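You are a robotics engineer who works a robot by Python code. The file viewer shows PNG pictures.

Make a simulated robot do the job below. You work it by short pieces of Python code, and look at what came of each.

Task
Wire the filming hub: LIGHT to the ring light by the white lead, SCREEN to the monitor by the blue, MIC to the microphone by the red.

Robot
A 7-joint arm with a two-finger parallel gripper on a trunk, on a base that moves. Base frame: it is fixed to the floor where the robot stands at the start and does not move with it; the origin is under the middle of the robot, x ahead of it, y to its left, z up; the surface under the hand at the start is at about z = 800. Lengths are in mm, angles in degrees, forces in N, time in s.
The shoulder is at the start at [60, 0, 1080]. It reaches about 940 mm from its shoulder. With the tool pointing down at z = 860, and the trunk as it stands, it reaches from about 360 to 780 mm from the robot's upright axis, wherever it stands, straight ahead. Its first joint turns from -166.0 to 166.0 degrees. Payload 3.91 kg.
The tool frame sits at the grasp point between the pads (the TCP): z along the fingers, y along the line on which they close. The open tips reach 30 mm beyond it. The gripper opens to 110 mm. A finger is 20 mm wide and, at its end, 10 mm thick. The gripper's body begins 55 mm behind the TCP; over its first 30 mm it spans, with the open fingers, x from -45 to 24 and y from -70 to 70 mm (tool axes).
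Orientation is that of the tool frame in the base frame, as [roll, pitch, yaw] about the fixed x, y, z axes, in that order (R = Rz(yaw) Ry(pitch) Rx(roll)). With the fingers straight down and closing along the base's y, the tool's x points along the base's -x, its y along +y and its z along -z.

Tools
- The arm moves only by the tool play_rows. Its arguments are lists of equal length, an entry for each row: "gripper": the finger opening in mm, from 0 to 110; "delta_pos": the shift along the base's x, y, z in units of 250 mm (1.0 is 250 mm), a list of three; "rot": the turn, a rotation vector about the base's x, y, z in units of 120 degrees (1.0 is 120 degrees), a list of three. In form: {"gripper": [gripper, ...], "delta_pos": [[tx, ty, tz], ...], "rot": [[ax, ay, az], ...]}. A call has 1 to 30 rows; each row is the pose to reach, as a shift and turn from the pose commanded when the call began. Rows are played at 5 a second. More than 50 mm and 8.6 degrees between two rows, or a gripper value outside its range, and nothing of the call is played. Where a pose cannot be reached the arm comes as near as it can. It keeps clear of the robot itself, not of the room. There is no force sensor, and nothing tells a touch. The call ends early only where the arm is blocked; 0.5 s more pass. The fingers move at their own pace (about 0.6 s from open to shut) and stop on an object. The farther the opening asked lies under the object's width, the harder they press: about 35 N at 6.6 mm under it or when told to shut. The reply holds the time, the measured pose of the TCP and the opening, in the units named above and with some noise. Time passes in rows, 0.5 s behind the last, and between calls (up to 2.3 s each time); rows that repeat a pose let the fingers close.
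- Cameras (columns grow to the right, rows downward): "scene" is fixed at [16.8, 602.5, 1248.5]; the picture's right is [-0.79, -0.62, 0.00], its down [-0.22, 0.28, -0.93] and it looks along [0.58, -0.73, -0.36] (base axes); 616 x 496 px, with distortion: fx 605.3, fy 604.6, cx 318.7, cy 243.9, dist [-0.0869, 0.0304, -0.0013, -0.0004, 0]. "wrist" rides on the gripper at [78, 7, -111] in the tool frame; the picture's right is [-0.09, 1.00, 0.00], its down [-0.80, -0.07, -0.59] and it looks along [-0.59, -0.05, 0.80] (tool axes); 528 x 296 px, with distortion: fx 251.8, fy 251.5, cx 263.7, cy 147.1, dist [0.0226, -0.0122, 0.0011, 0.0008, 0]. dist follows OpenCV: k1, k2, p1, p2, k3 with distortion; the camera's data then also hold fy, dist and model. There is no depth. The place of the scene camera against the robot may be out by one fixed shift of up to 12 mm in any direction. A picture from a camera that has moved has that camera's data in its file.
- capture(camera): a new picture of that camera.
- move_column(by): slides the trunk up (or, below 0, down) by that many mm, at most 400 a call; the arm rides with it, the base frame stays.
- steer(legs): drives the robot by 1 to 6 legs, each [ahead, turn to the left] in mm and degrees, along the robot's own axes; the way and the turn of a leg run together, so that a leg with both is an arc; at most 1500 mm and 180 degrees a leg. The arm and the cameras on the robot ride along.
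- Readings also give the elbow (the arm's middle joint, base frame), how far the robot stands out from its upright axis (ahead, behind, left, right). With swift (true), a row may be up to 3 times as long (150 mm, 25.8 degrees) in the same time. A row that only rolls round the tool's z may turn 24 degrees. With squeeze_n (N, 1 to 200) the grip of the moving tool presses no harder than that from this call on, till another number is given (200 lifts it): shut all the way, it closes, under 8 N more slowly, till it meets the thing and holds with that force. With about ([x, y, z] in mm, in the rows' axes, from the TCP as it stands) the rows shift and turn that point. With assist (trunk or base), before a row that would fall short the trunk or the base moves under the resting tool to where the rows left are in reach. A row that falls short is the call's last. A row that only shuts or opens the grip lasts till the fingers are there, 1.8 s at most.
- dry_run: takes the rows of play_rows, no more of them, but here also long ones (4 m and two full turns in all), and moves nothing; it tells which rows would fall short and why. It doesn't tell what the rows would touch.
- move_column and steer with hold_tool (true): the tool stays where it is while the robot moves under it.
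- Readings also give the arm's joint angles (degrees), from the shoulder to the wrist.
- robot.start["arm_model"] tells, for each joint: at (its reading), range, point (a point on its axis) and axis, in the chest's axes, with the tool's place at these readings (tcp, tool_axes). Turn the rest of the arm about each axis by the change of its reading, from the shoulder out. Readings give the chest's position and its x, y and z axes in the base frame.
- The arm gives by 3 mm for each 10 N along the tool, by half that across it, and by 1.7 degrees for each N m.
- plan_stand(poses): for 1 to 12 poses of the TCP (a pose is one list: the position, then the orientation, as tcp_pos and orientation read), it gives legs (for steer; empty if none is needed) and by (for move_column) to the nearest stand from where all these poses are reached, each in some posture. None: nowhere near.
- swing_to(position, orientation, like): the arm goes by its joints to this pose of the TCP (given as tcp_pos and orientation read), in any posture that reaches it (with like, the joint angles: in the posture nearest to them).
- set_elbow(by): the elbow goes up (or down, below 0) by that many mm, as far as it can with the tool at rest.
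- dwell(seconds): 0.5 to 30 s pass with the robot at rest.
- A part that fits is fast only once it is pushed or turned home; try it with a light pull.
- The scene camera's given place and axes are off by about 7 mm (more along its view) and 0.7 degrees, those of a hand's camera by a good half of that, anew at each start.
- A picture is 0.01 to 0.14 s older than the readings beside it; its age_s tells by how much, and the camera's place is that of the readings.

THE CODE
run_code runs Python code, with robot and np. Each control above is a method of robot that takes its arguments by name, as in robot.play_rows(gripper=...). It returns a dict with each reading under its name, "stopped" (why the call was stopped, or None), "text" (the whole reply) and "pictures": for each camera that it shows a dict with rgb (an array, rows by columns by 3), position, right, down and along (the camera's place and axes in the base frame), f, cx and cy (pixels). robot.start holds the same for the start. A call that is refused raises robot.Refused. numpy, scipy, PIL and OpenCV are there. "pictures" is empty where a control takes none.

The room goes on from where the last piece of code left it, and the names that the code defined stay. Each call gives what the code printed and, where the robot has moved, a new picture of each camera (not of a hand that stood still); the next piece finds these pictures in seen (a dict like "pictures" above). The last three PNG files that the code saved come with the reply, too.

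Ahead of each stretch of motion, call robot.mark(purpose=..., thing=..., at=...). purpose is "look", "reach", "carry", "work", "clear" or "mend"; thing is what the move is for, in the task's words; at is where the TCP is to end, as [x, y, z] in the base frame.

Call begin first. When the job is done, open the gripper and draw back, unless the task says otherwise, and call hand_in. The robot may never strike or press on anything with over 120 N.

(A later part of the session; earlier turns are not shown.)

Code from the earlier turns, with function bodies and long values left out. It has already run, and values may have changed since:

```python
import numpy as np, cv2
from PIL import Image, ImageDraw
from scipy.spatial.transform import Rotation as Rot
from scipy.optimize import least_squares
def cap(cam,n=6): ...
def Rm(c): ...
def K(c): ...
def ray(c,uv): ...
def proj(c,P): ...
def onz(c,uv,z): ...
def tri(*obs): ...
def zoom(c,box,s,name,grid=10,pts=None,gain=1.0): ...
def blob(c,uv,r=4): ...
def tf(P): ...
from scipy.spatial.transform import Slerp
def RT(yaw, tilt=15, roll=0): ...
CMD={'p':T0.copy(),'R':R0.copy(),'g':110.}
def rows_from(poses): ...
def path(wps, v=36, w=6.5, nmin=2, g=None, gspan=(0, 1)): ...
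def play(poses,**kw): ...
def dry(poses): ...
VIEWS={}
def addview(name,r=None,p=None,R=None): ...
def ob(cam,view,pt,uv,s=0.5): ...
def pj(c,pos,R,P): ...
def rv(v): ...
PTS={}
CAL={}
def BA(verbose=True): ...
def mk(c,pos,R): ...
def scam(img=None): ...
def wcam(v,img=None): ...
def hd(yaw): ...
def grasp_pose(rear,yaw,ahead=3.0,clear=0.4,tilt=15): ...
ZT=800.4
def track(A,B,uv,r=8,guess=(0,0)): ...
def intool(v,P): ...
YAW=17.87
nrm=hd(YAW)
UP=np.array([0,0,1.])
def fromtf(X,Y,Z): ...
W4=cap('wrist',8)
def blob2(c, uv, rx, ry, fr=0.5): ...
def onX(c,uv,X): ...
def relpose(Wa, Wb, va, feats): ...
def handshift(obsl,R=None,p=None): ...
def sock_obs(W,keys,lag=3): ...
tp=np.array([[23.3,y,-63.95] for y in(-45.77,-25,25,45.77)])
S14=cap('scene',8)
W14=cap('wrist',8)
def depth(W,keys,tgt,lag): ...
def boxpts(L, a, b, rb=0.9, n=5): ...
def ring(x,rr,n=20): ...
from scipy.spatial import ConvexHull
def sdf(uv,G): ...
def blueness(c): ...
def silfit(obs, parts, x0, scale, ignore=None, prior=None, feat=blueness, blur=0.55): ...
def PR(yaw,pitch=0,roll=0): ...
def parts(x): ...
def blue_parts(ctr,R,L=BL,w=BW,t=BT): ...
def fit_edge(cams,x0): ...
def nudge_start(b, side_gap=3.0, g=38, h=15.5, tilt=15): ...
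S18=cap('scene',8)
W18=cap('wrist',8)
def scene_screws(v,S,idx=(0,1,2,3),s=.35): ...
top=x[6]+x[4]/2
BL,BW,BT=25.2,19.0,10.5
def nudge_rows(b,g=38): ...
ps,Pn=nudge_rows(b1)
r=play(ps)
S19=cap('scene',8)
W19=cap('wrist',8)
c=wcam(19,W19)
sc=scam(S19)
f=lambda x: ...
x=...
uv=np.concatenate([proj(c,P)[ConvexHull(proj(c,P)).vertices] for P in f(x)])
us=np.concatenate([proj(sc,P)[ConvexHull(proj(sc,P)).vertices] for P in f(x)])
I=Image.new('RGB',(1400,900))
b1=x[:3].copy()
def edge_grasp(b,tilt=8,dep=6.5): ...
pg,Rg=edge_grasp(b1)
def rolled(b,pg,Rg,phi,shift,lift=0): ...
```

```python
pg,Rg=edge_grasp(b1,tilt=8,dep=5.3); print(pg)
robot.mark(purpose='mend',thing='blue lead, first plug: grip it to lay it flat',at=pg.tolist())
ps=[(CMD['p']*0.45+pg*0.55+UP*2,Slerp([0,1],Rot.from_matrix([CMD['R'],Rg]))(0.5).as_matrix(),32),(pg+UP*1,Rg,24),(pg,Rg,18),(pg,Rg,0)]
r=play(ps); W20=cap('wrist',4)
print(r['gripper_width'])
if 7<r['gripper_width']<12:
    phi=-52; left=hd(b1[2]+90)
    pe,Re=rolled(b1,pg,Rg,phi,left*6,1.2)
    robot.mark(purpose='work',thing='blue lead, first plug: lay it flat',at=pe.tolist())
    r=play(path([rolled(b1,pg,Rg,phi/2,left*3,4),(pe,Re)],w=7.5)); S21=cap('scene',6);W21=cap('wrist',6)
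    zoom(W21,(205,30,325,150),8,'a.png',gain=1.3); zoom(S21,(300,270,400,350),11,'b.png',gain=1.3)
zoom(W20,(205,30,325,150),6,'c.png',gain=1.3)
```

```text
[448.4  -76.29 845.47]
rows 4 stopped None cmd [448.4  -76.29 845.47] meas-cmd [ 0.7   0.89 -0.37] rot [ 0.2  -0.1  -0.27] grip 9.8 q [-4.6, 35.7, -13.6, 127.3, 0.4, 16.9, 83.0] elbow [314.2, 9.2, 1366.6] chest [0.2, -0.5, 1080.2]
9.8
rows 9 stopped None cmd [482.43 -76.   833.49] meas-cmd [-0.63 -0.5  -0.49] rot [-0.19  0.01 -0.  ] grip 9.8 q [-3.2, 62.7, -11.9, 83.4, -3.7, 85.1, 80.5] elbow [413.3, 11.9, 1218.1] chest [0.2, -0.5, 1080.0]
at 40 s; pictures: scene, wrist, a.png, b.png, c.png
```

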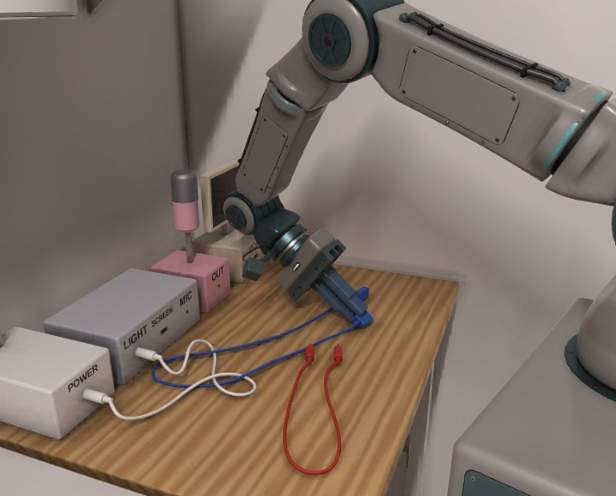

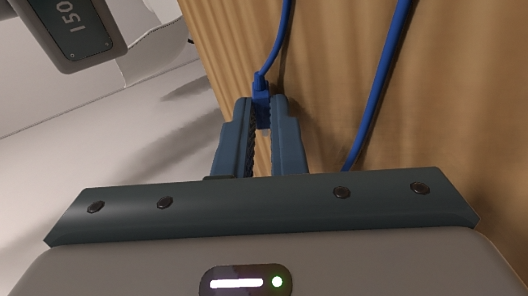

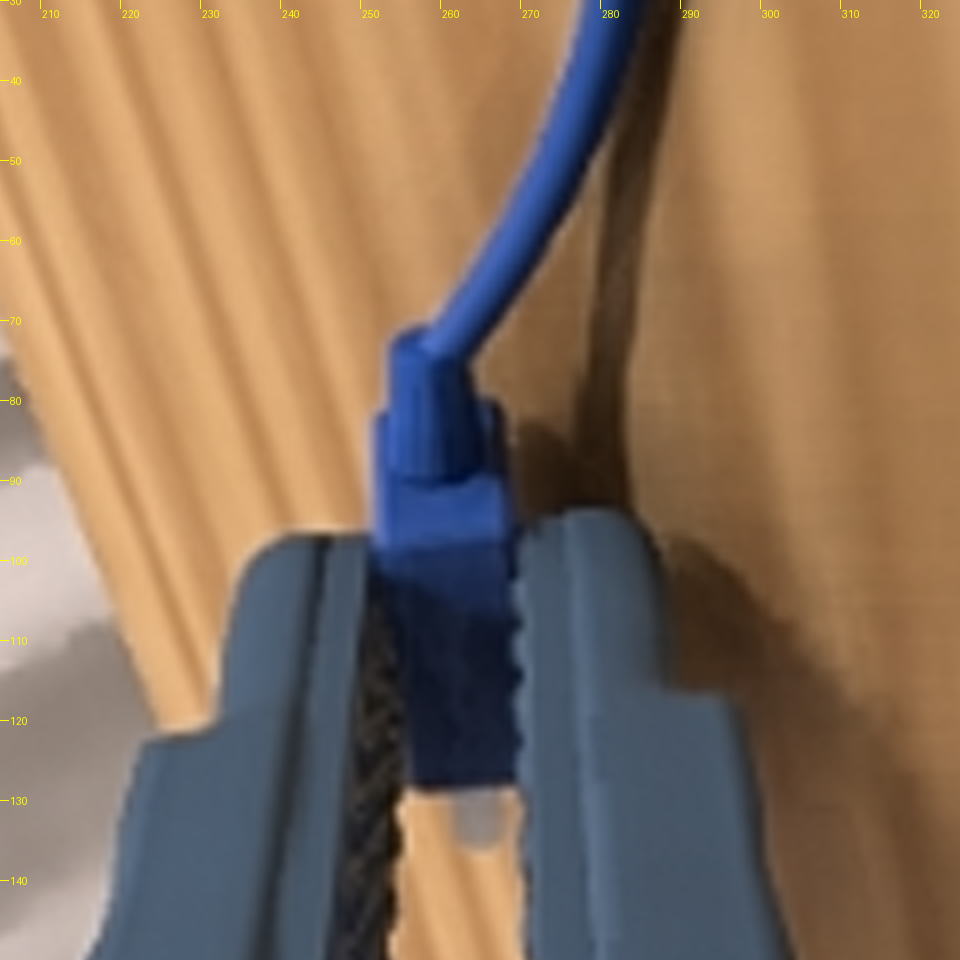

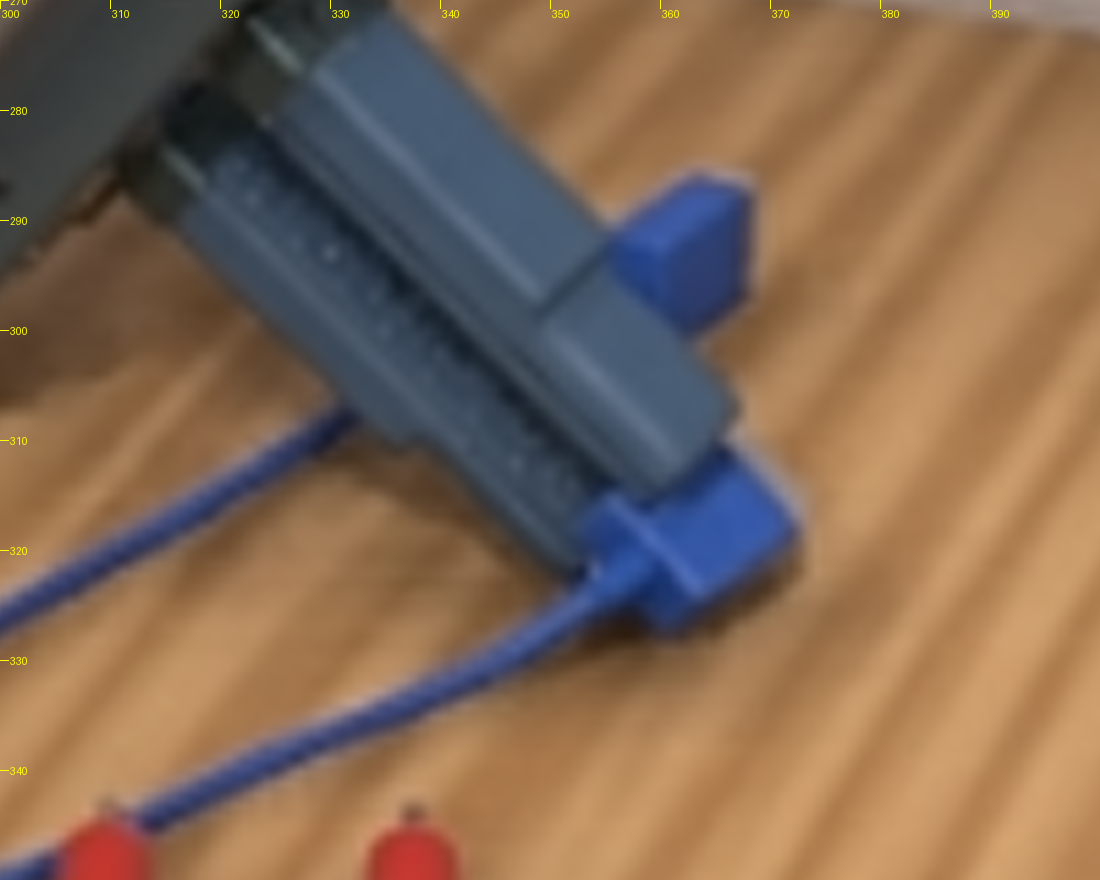

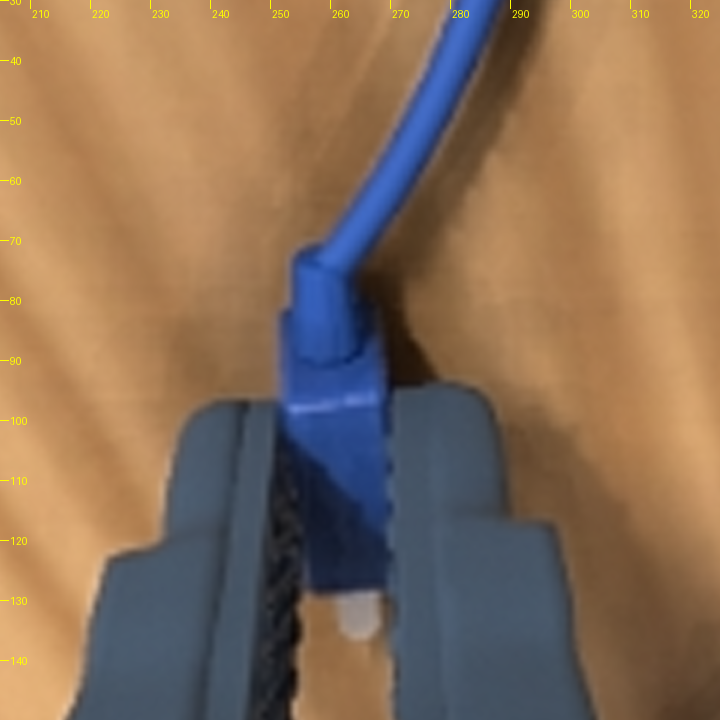

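```python
p0=CMD['p'].copy(); Rr_=CMD['R']; ty=Rr_[:,1]
ps=[(p0-ty*1.5,Rr_,0),(p0-ty*3.3,Rr_,13.5),(p0-ty*4.3,Rr_,18),(p0-ty*4.3+left*5,Rr_,18),(p0-ty*4.3+left*10,Rr_,18),(p0-ty*4.3+left*15,Rr_,18)]
r=play(ps); S22=cap('scene',6);W22=cap('wrist',6)
zoom(W22,(185,30,325,150),8,'a.png',gain=1.3); zoom(S22,(300,270,400,350),11,'b.png',gain=1.3)
```

```text
rows 6 stopped None cmd [494.78 -75.89 836.87] meas-cmd [-0.28  0.89  0.63] rot [-0.2   0.11 -0.01] grip 17.9 q [-3.1, 63.7, -11.9, 80.1, -3.5, 87.5, 80.2] elbow [416.6, 9.9, 1216.0] chest [0.4, -0.4, 1080.0]
at 42 s; pictures: scene, wrist, a.png, b.png
```

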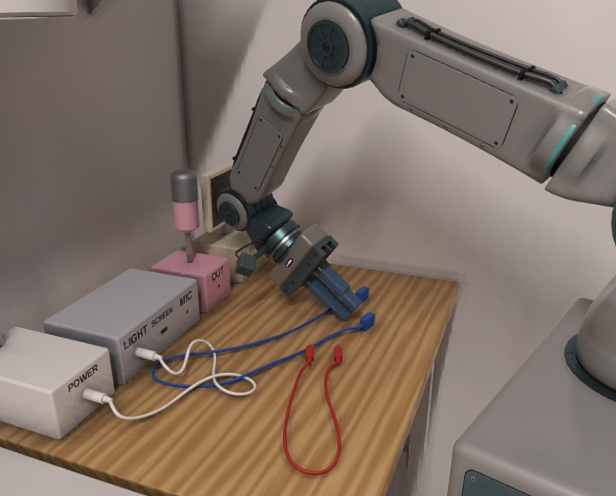

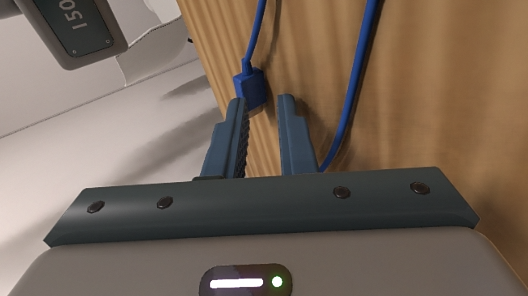

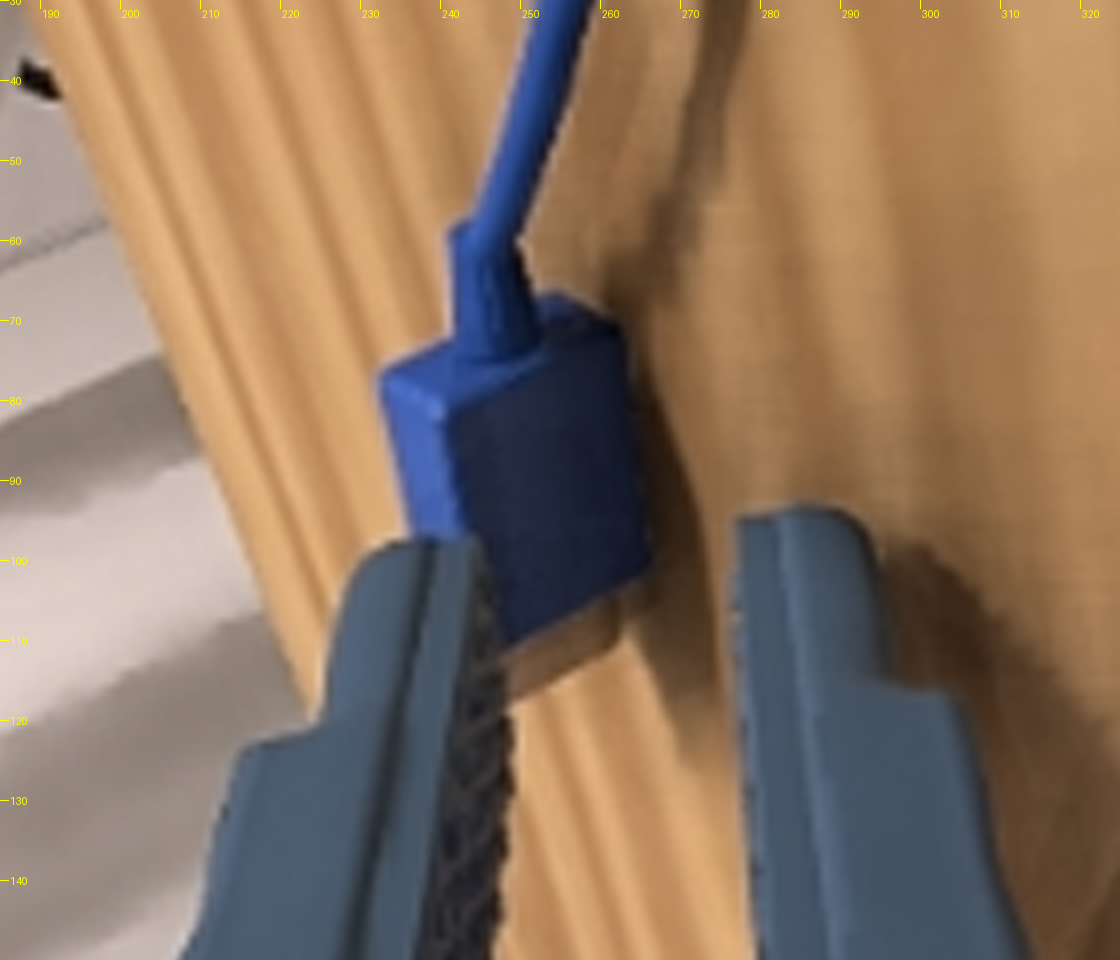

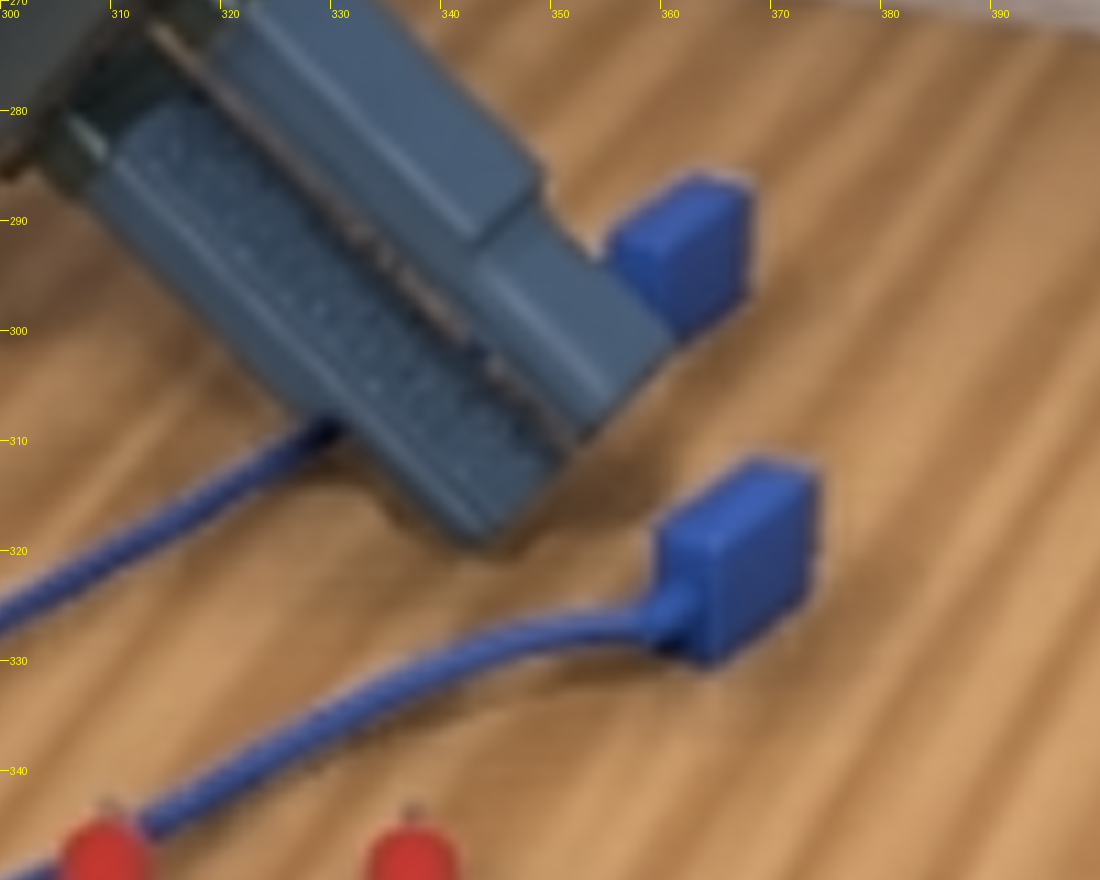

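```python
addview(22,r)
c=wcam(22,W22); sc=scam(S22)
f=lambda x: blue_parts(np.array([x[0],x[1],x[3]]),PR(x[2],0,x[4]),BL,BW,BT)
x=np.array([446,-78,-89,811,90])
for it in range(2): x,cst=silfit([sc],f,x,np.array([2,2,5,.3,1])); print(x,cst)
b1=x[:3].copy()
us=np.concatenate([proj(sc,P)[ConvexHull(proj(sc,P)).vertices] for P in f(x)]); uv=np.concatenate([proj(c,P)[ConvexHull(proj(c,P)).vertices] for P in f(x)])
I=Image.new('RGB',(1500,800)); I.paste(zoom(W22,(215,45,285,125),10,None,gain=1.3,pts=uv),(0,0)); I.paste(zoom(S22,(345,300,385,340),20,None,gain=1.3,pts=us),(700,0)); I.save('a.png')
def neck_pose(b,roll=30,over=3.0,gap=1.2,zc=None):
    R=RT(b[2],0,roll); ax=np.array([b[0],b[1],ZT+BW/2 if zc is None else zc])-hd(b[2])*(BL/2+gap+10)
    return ax-R[:,2]*(30-over),R
pg,Rg=neck_pose(b1); print(pg,Rg[:,2])
dry([(CMD['p']+UP*40,CMD['R'],18),(pg+UP*50,RT(b1[2],0,-10),14),(pg-Rg[:,2]*25,Rg,14),(pg,Rg,14)])
for k in ('SCREEN','VIDEO'):
    Ri=RT(YAW,0,-60); pe=PTS[k]-nrm*(BL+11.2)-Ri[:,2]*27
    print(k,pe); dry([(CMD['p']+UP*60,CMD['R'],18),(fromtf(520,tf(pe)[1],900),RT(-10,0,-45),14),(pe-nrm*30,Ri,14),(pe,Ri,14),(pe+nrm*7,Ri,14)])
# where is the block on the hand's front?
p,R=CAL['V'][14]; box=np.array([[x,y,z] for x in(-45,) for y in(-15,15) for z in(-80,-115)]+[[x,y,z] for x in(-24,24) for y in(-54,54) for z in(-55,-78,-112)])
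zoom(S14,(110,230,260,340),10,'b.png',gain=1.5,pts=proj(scam(),p+box@R.T))
```

```text
[445.51 -77.87 -90.16 811.18  91.37] 42.66123823429269
[445.34 -77.51 -90.21 811.37  92.08] 42.475740705143814
[431.93 -53.66 833.28] [ 0.5  -0.   -0.87]
would fall short: row 3 (row 3: joint 4 at its end (1 is at the shoulder); short by 4.0 mm and 5.0 degrees; another posture of the arm reaches the last pose; with assist the robot looks for a place from which the rows are in reach)
SCREEN [585.72 160.45 845.32]
every row is in reach
VIDEO [ 674.12 -115.07  845.64]
every row is in reach
at 42 s; pictures: scene, wrist, a.png, b.png
```

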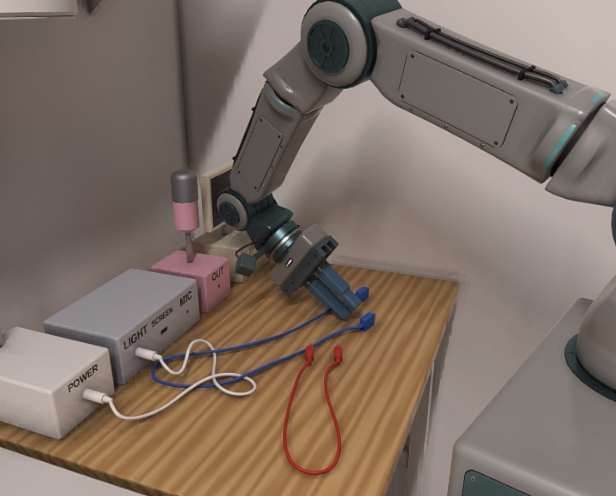

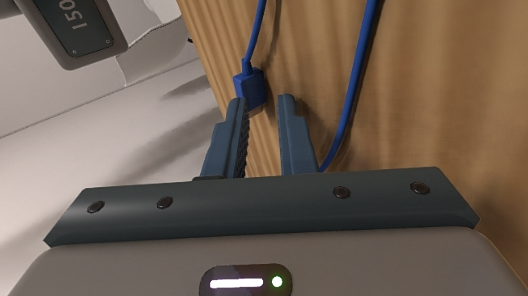

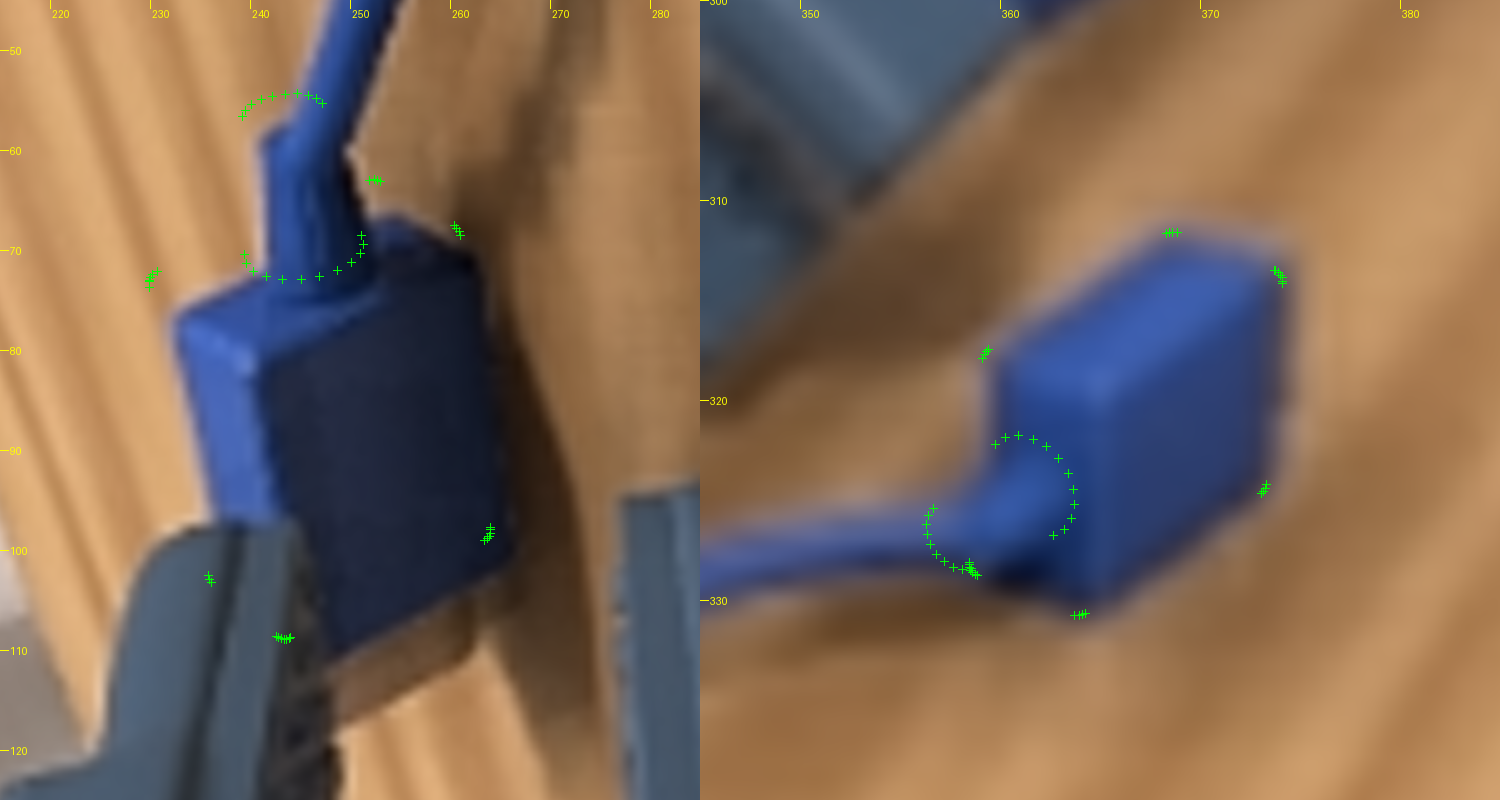

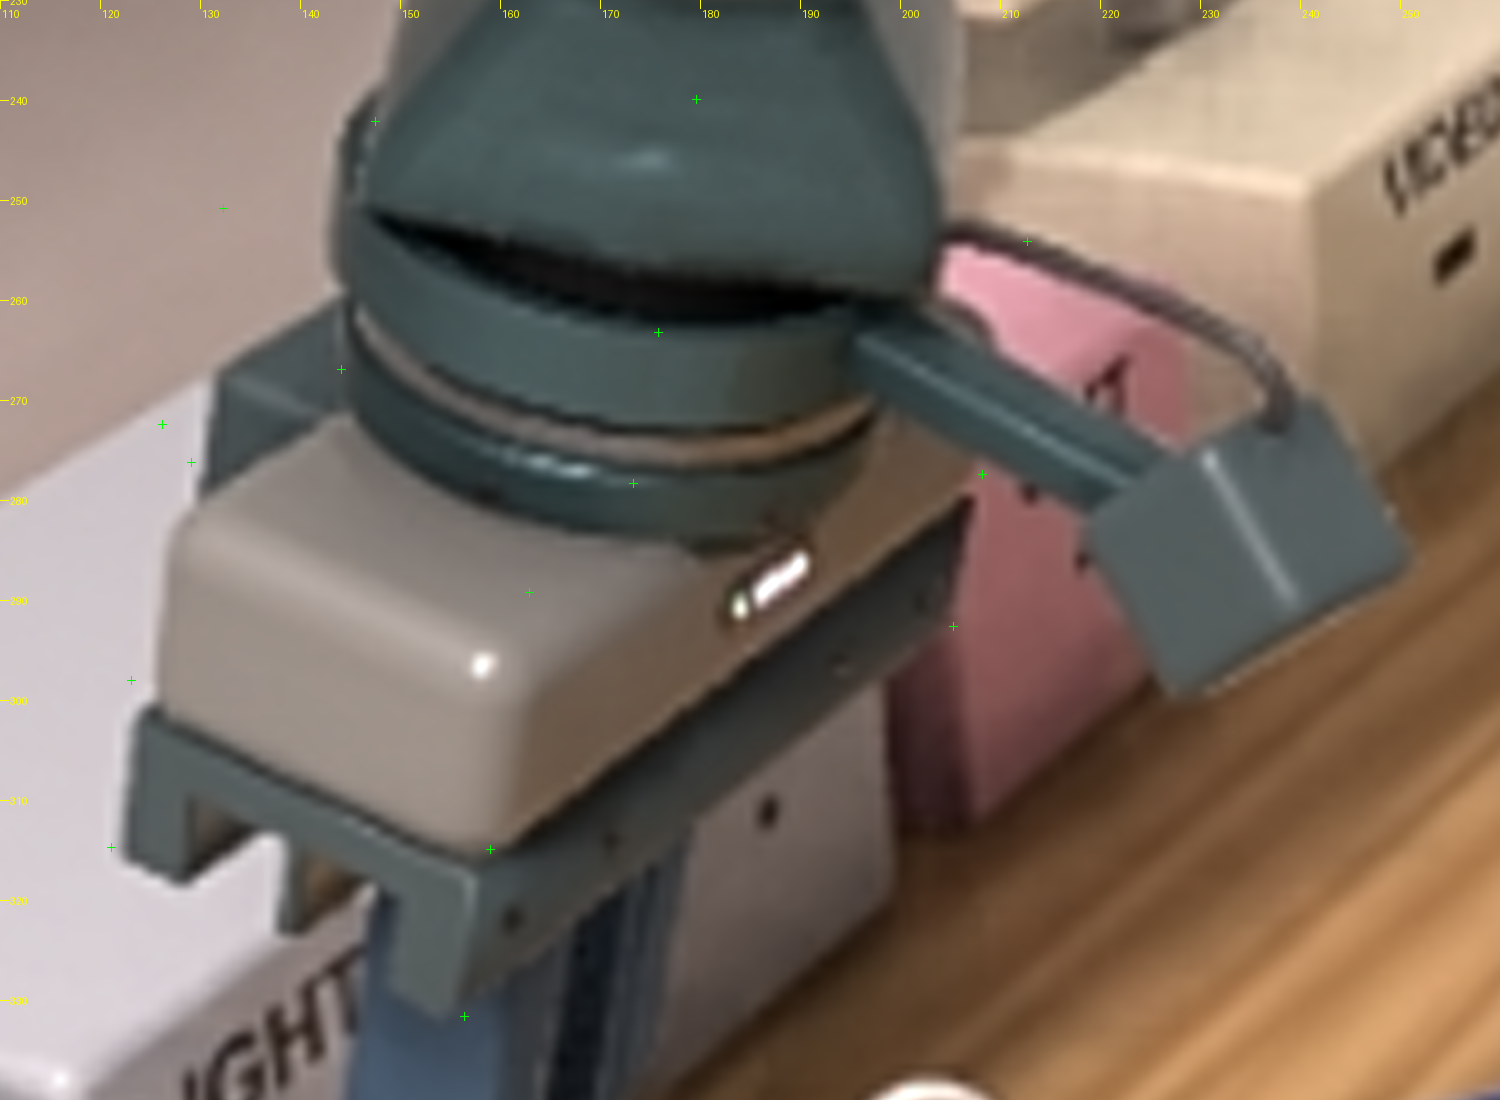

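```python
# plug frame: x ahead, y left, z up while on edge
def cornerfit(x,det=False):
    cx,cy,yw,cz,L,w,t,tl,tw,dx,dy,dz=x; R=PR(yw); out=[]
    cw=dict(c); cw['position']=c['position']+np.array([dx,dy,dz])
    P=lambda a,b,d: np.array([cx,cy,cz])+R@np.array([a,b,d])
    for pt,uv in [((-L/2,-t/2,w/2),(231.8,76.3)),((-L/2,t/2,w/2),(240.3,81.6)),((-L/2,t/2,-w/2),(262.8,70.3)),((-L/2,-t/2,-w/2),(254.3,66.0)),((L/2,t/2,-w/2),(266.7,101.6)),((L/2+tl,2.25,-tw/2),(262.6,111.2))]:
        out+=list((proj(cw,P(*pt))[0]-uv)/0.5)
    for pt,uv in [((-L/2,t/2,w/2),(359.2,317.5)),((L/2,t/2,w/2),(368.4,311.0)),((L/2,-t/2,w/2),(374.7,313.0)),((L/2,-t/2,-w/2),(374,324.5)),((-L/2,-t/2,-w/2),(364.6,331.6)),((-L/2,-t/2,w/2),(365.2,319.3))]:
        out+=list((proj(sc,P(*pt))[0]-uv)/0.5)
    return out+[dx/.7,dy/.7,dz/.7,(t-10.5)/.3,(tw-14)/.5]
so=least_squares(cornerfit,[446,-79,-90,810.3,25,19,10.5,9,14,0,0,0]); print(so.x,so.cost,np.array(so.fun))
# socket size
c14=wcam(14,W14); X=tf(PTS['SCREEN'])[0]
zoom(W14,(165,135,205,162),25,'a.png',gain=2)
c4=wcam(4,W4); print([tf(onX(c4,u,X)) for u in [(55.7,170.7),(74.9,169.2),(78.3,162.7),(59.7,164.2)]])
```

```text
[446.24 -79.99 -88.97 810.22  25.25  19.09  10.37   8.93  13.9    0.18   0.29  -0.22] 2.5075939538433634 [-0.53 -0.22 -0.2   0.05  0.92  0.48 -0.31 -0.55 -0.02  0.13  0.37 -0.05  0.18  0.01  0.38  0.34 -0.48  0.22 -0.06 -0.2   0.41 -1.2   0.06  0.45  0.26  0.42
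 -0.32 -0.44 -0.2 ]
[array([643.1 , -58.35, 834.96]), array([643.1 , -42.51, 834.83]), array([643.1 , -42.55, 828.62]), array([643.1 , -58.16, 828.76])]
at 42 s; pictures: a.png
```

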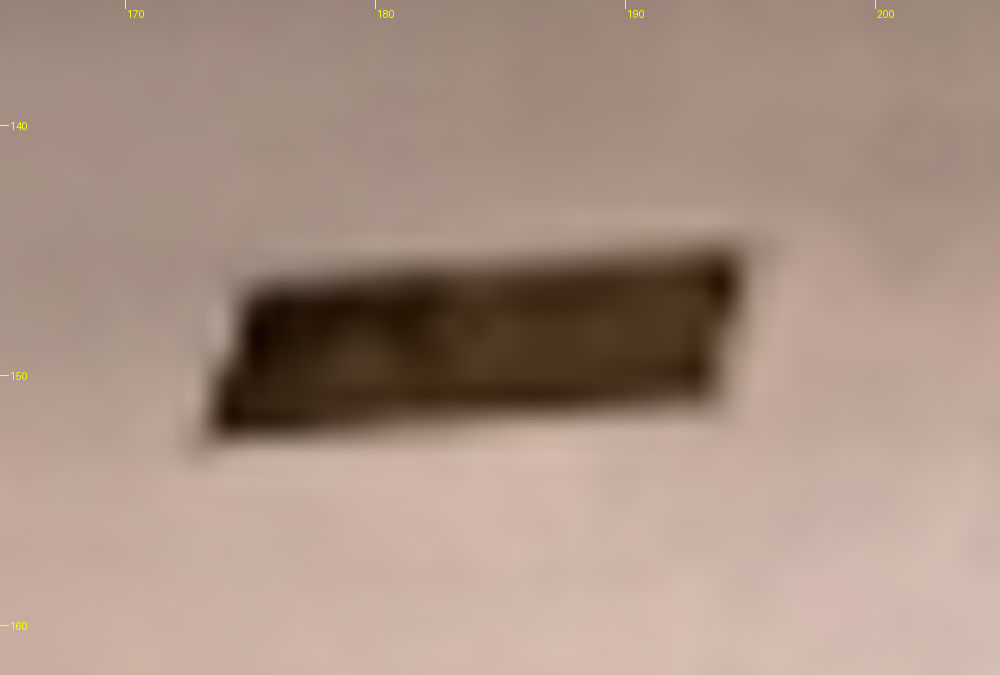

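```python
BL,BW,BT=25.2,19.1,10.4; ZT=800.7
b1=np.array([446.2,-80.0,-89.3]); pg,Rg=neck_pose(b1)
robot.mark(purpose='mend',thing='blue lead, first plug: grip its neck',at=pg.tolist())
r=robot.move_column(by=60); print(r['text'])
CMD['p']=CMD['p']+UP*60
hov=pg-Rg[:,2]*22
ps=path([(fromtf(*tf(np.array([455,-58,885.]))),RT(b1[2],2,-5)),(hov,Rg)],w=7.5,g=13.5,gspan=(0.2,0.5)); dry(ps)
```

```text
clock: 43.2
tcp_pos: [495.2, -75.8, 896.5]
orientation: [-127.6, 5.1, 96.8]
gripper_width: 17.9
joint angles: [-2.8, 63.5, -11.4, 80.1, -3.9, 87.6, 80.6]
elbow: [419.0, 8.8, 1273.9]
trunk travel left (down, up): [-585.0, 25.0]
robot x, y, heading: [1.9, 1.3, -0.2]
stands out: [710.0, 253.0, 258.0, 258.0]
chest position: [-0.5, -0.3, 1138.7]
chest axes: [[1.0, 0.0, 0.0], [0.0, 1.0, -0.0001], [0.0, 0.0001, 1.0]]
every row is in reach
at 43 s; pictures: scene, wrist
```

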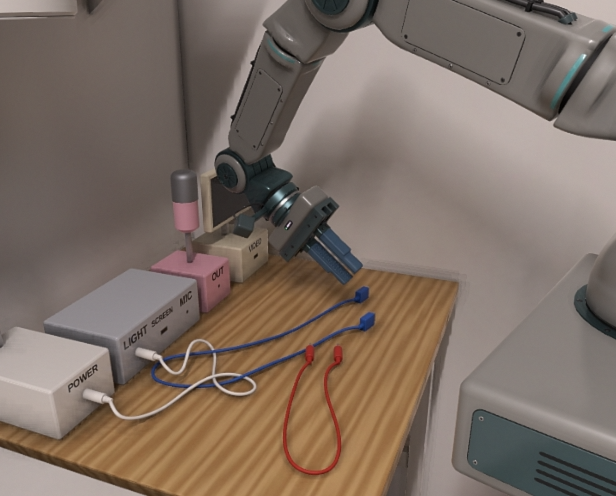

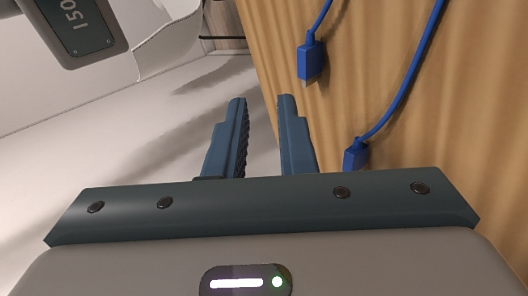

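```python
W23=cap('wrist',8); S23=cap('scene',8); addview(23,r)
r=play(ps); addview(24,r); S24=cap('scene',10);W24=cap('wrist',10)
zoom(W24,(215,50,315,160),9,'a.png',gain=1.3); zoom(S24,(330,230,450,350),8,'b.png',gain=1.3)
zoom(W23,(280,15,390,180),6,'c.png',gain=1.4)
```

```text
rows 14 stopped None cmd [421.41 -56.5  852.69] meas-cmd [-0.41  1.    0.91] rot [-0.   0.3 -0.1] grip 13.3 q [22.1, 45.6, 9.8, 146.0, -2.4, -39.7, 74.6] elbow [336.5, -104.5, 1382.8] chest [0.7, -0.8, 1140.7]
at 47 s; pictures: scene, wrist, a.png, b.png, c.png
```

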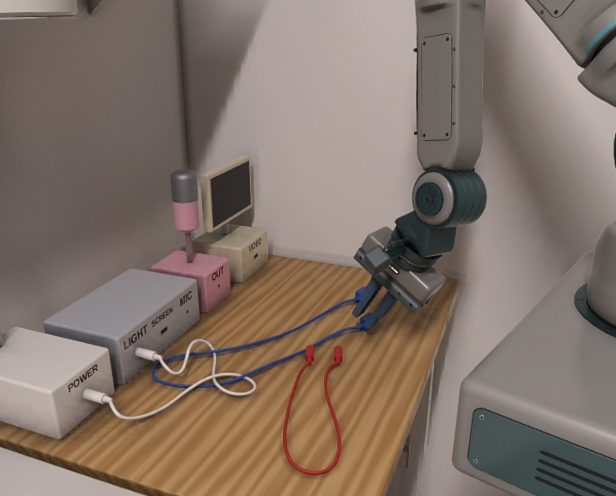

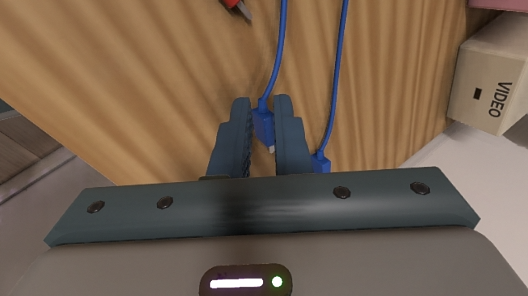

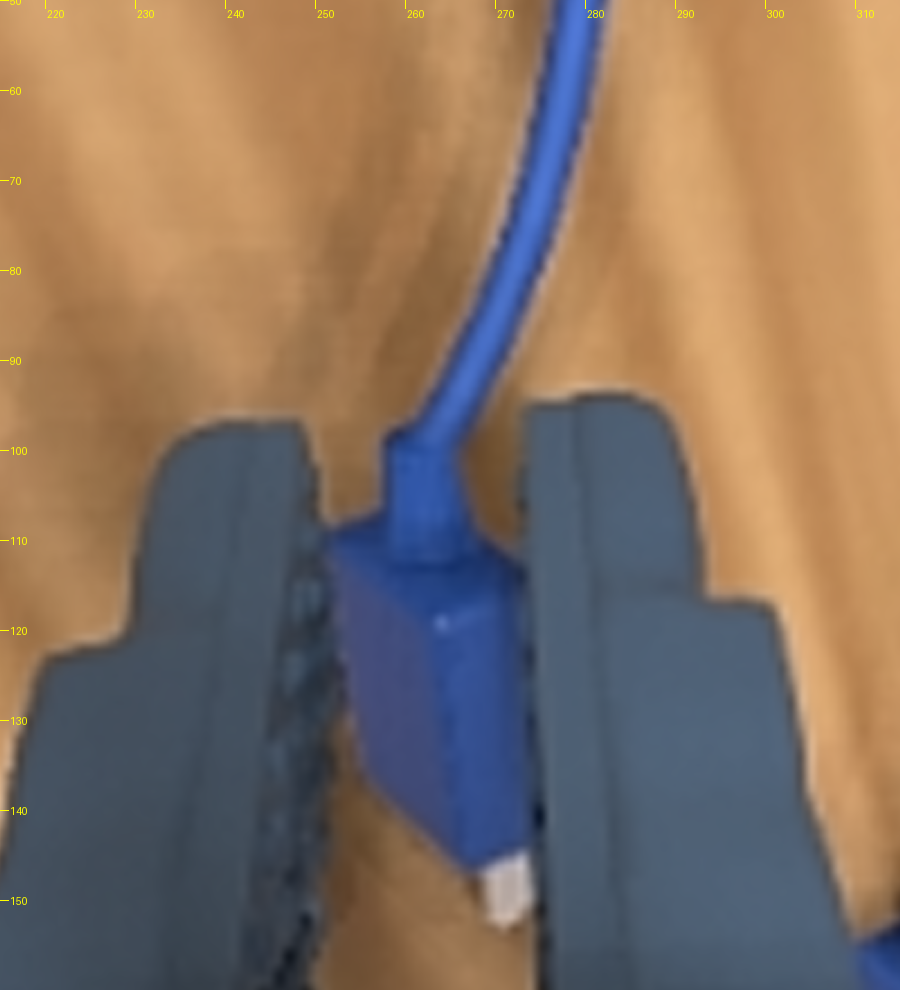

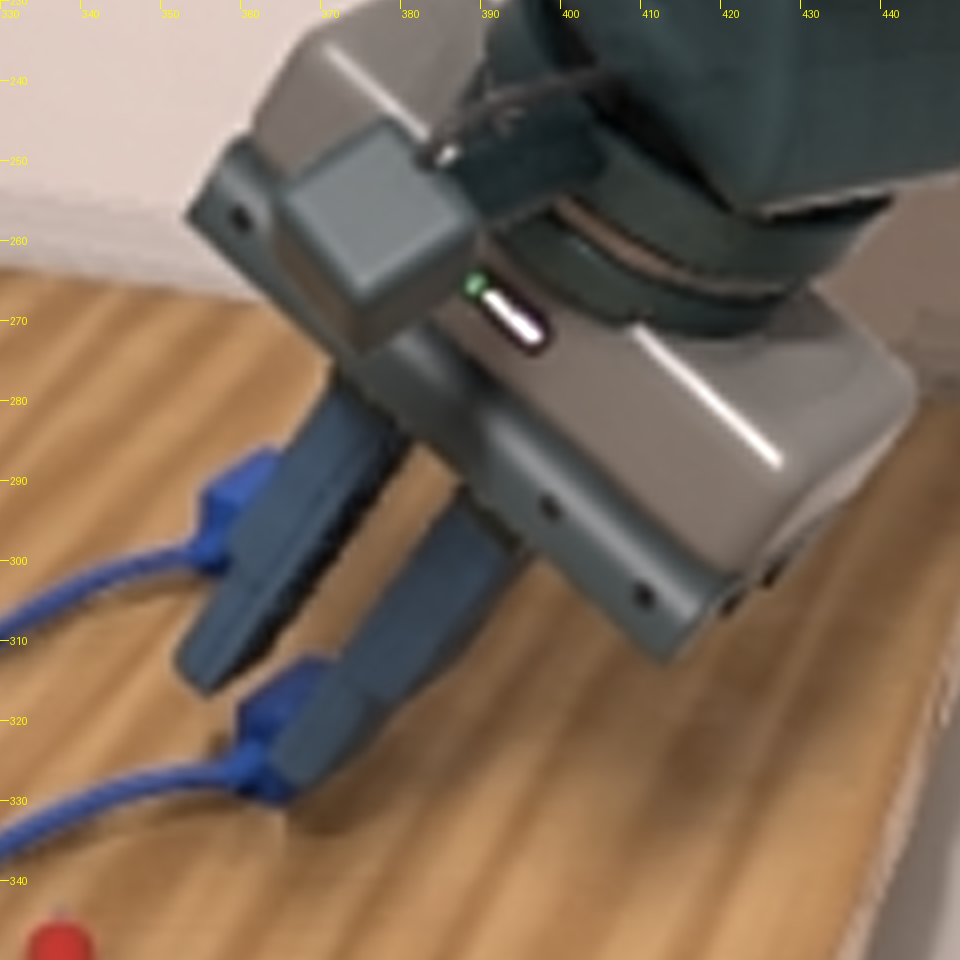

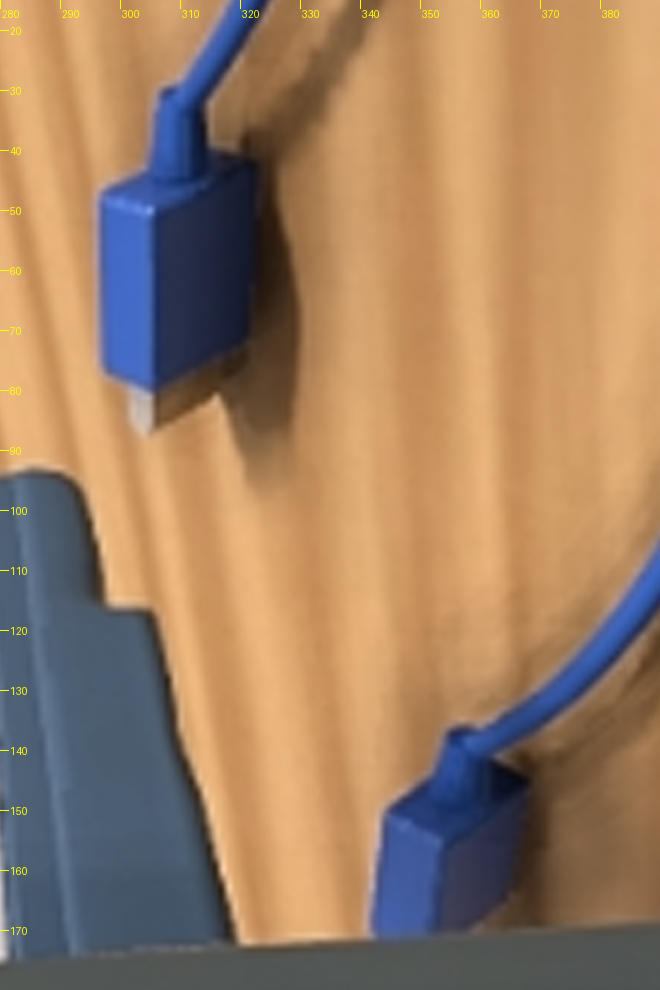

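```python
scene_screws(24,S24,(0,1,3),.3)
b=blob2(W24,(477.5,93.5),8,10); print(b,proj(wcam(24),PTS['VIDEO'])); ob('W',24,'VIDEO',b[0],.3)
ob('S',24,('f',1,1,13.3),(355.8,316.6),.6)
BA(False); print(CAL['V'][24][0]-CMD['p'],Rot.from_matrix(CAL['V'][24][1]@CMD['R'].T).as_rotvec(degrees=True))
TL,TW,TT=9.0,14.0,4.5
def PP(code):
    # corners of the plug in its own frame (x ahead, y across the thickness, z across the width)
    if code=='e': return np.array([-BL/2-9.7,0,0])
    if code[0]=='t': return np.array([BL/2+TL,{'l':1,'r':-1}[code[2]]*TT/2,{'t':1,'b':-1}[code[1]]*TW/2])
    return np.array([{'f':1,'r':-1}[code[0]]*BL/2,{'l':1,'r':-1}[code[2]]*BT/2,{'t':1,'b':-1}[code[1]]*BW/2])
def plugfit(views,x0,sig):
    # views: (camera, freedom in mm, {corner:uv}); x: centre, yaw, pitch, roll
    def res(x):
        R=PR(*x[3:6]); out=list((x[:6]-x0)/sig)
        for i,(c,fr,o) in enumerate(views):
            d=x[6+3*i:9+3*i]; out+=list(d/fr)
            for k,uv in o.items(): out+=list((pj(c,c['position']+d,Rm(c),x[:3]+R@PP(k))[0]-uv)/0.5)
        return np.array(out)
    so=least_squares(res,np.r_[x0,np.zeros(3*len(views))],loss='soft_l1'); print('fit',so.x[:6],'shifts',so.x[6:],'cost',so.cost); return so.x
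o22={'rtr':(231.8,76.3),'rtl':(240.3,81.6),'rbl':(262.8,70.3),'rbr':(254.3,66.0),'fbl':(266.7,101.6),'tbl':(262.6,111.2),'e':(245.4,60.3)}
o23={'rtr':(296.2,46.8),'rtl':(305.7,50.2),'ftr':(296.5,77.2),'ftl':(305.6,80.7),'rbl':(323,41.5),'fbl':(321.3,72),'ttl':(305,88),'tbl':(316.5,81),'e':(308.9,31.3)}
o24={'rtr':(263.8,119.7),'ftr':(267.2,147.3),'fbr':(256,137.5),'ttr':(269.8,153.5),'e':(261.5,99.3)}
os_={'rtl':(359.2,317.5),'ftl':(368.4,311.0),'ftr':(374.7,313.0),'fbr':(374,324.5),'rbr':(364.6,331.6),'rtr':(365.2,319.3)}
x=plugfit([(wcam(22),.8,o22),(wcam(23),.8,o23),(wcam(24),.3,o24),(scam(),.3,os_)],np.array([446.2,-80,810.25,-89.3,0,0]),np.array([5,5,.4,5,1,1]))
R=PR(*x[3:6]); c=wcam(24); c['position']=c['position']+x[12:15]
allc=['rtr','rtl','rbr','rbl','ftr','ftl','fbr','ttr','ttl','tbr','e']
zoom(W24,(240,90,290,160),14,'a.png',gain=1.5,pts=proj(c,[x[:3]+R@PP(k) for k in allc]))
b1=np.array([x[0],x[1],x[3]]); pg,Rg=neck_pose(b1,zc=x[2]); off=CAL['V'][24][0]+x[12:15]-CMD['p']; print(pg,off,Rg.T@(pg-off-CMD['p']))
```

```text
screws [-0.64  0.1  -0.67 -0.07 -0.8  -0.07]
(array([477.02,  93.22]), array([ 8.12, 11.75])) [[478.52  92.56]]
cost 39.36556581257269 mount [  77.23    8.78 -111.97] [ 0.42 -0.58  0.23] +- [0.36 0.18 0.51 0.06 0.1  0.09] scene [ -3.91 -11.32  -9.    -0.03   0.2   -0.01] g [ 23.46 -63.62  25.11  45.88   9.79  30.12 800.31   0.75] +- [0.29 0.49 0.12 0.12 0.2  0.38 0.69 0.15]
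big [('S', None, 'tc', array([-0.72, -1.48])), ('S', 24, ('f', 1, 1, 13.3), array([-0.18,  1.1 ]))]
[0.23 0.81 0.63] [-0.03  0.12 -0.  ]
fit [446.08 -80.07 810.08 -88.22   0.03  -0.61] shifts [ 0.32  0.4  -0.06  0.28  1.08 -0.27 -0.06 -0.07  0.05 -0.02 -0.07  0.08] cost 11.323846073161363
[431.85 -56.71 833.47] [0.17 0.74 0.68] [-1.26 -1.09 22.35]
at 47 s; pictures: a.png
```

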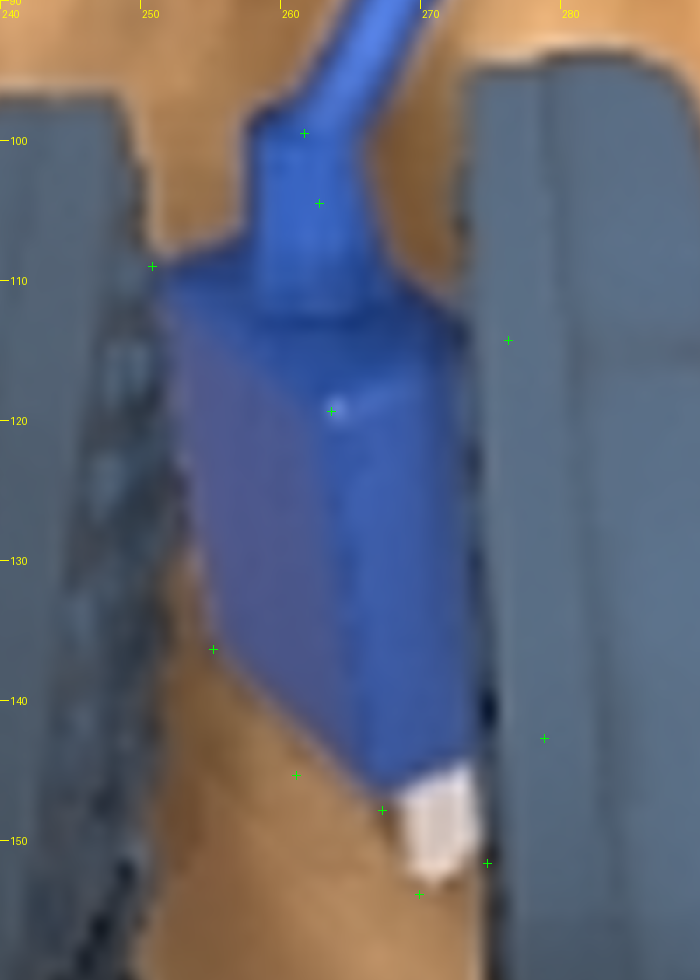

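```python
xB=x[:6].copy()
pg,Rg=neck_pose(b1,over=2.8,gap=1.4,zc=x[2]); pg=pg-off
r=play([(pg-Rg[:,2]*d,Rg,13.5) for d in (18,10,4,1,0)]); addview(25,r); S25=cap('scene',10);W25=cap('wrist',10)
c=wcam((pg+off,Rg)); R=PR(*xB[3:6])
zoom(W25,(235,85,295,180),10,'a.png',gain=1.5,pts=proj(c,[xB[:3]+R@PP(k) for k in allc])); zoom(S25,(330,290,400,350),14,'b.png',gain=1.5)
```

```text
rows 5 stopped None cmd [431.57 -57.25 832.96] meas-cmd [ 0.33 -0.45  1.64] rot [-0.    0.1   0.12] grip 13.1 q [22.4, 49.4, 9.5, 143.2, -3.8, -40.6, 73.7] elbow [349.4, -114.5, 1356.0] chest [0.4, -0.8, 1140.8]
at 48 s; pictures: scene, wrist, a.png, b.png
```

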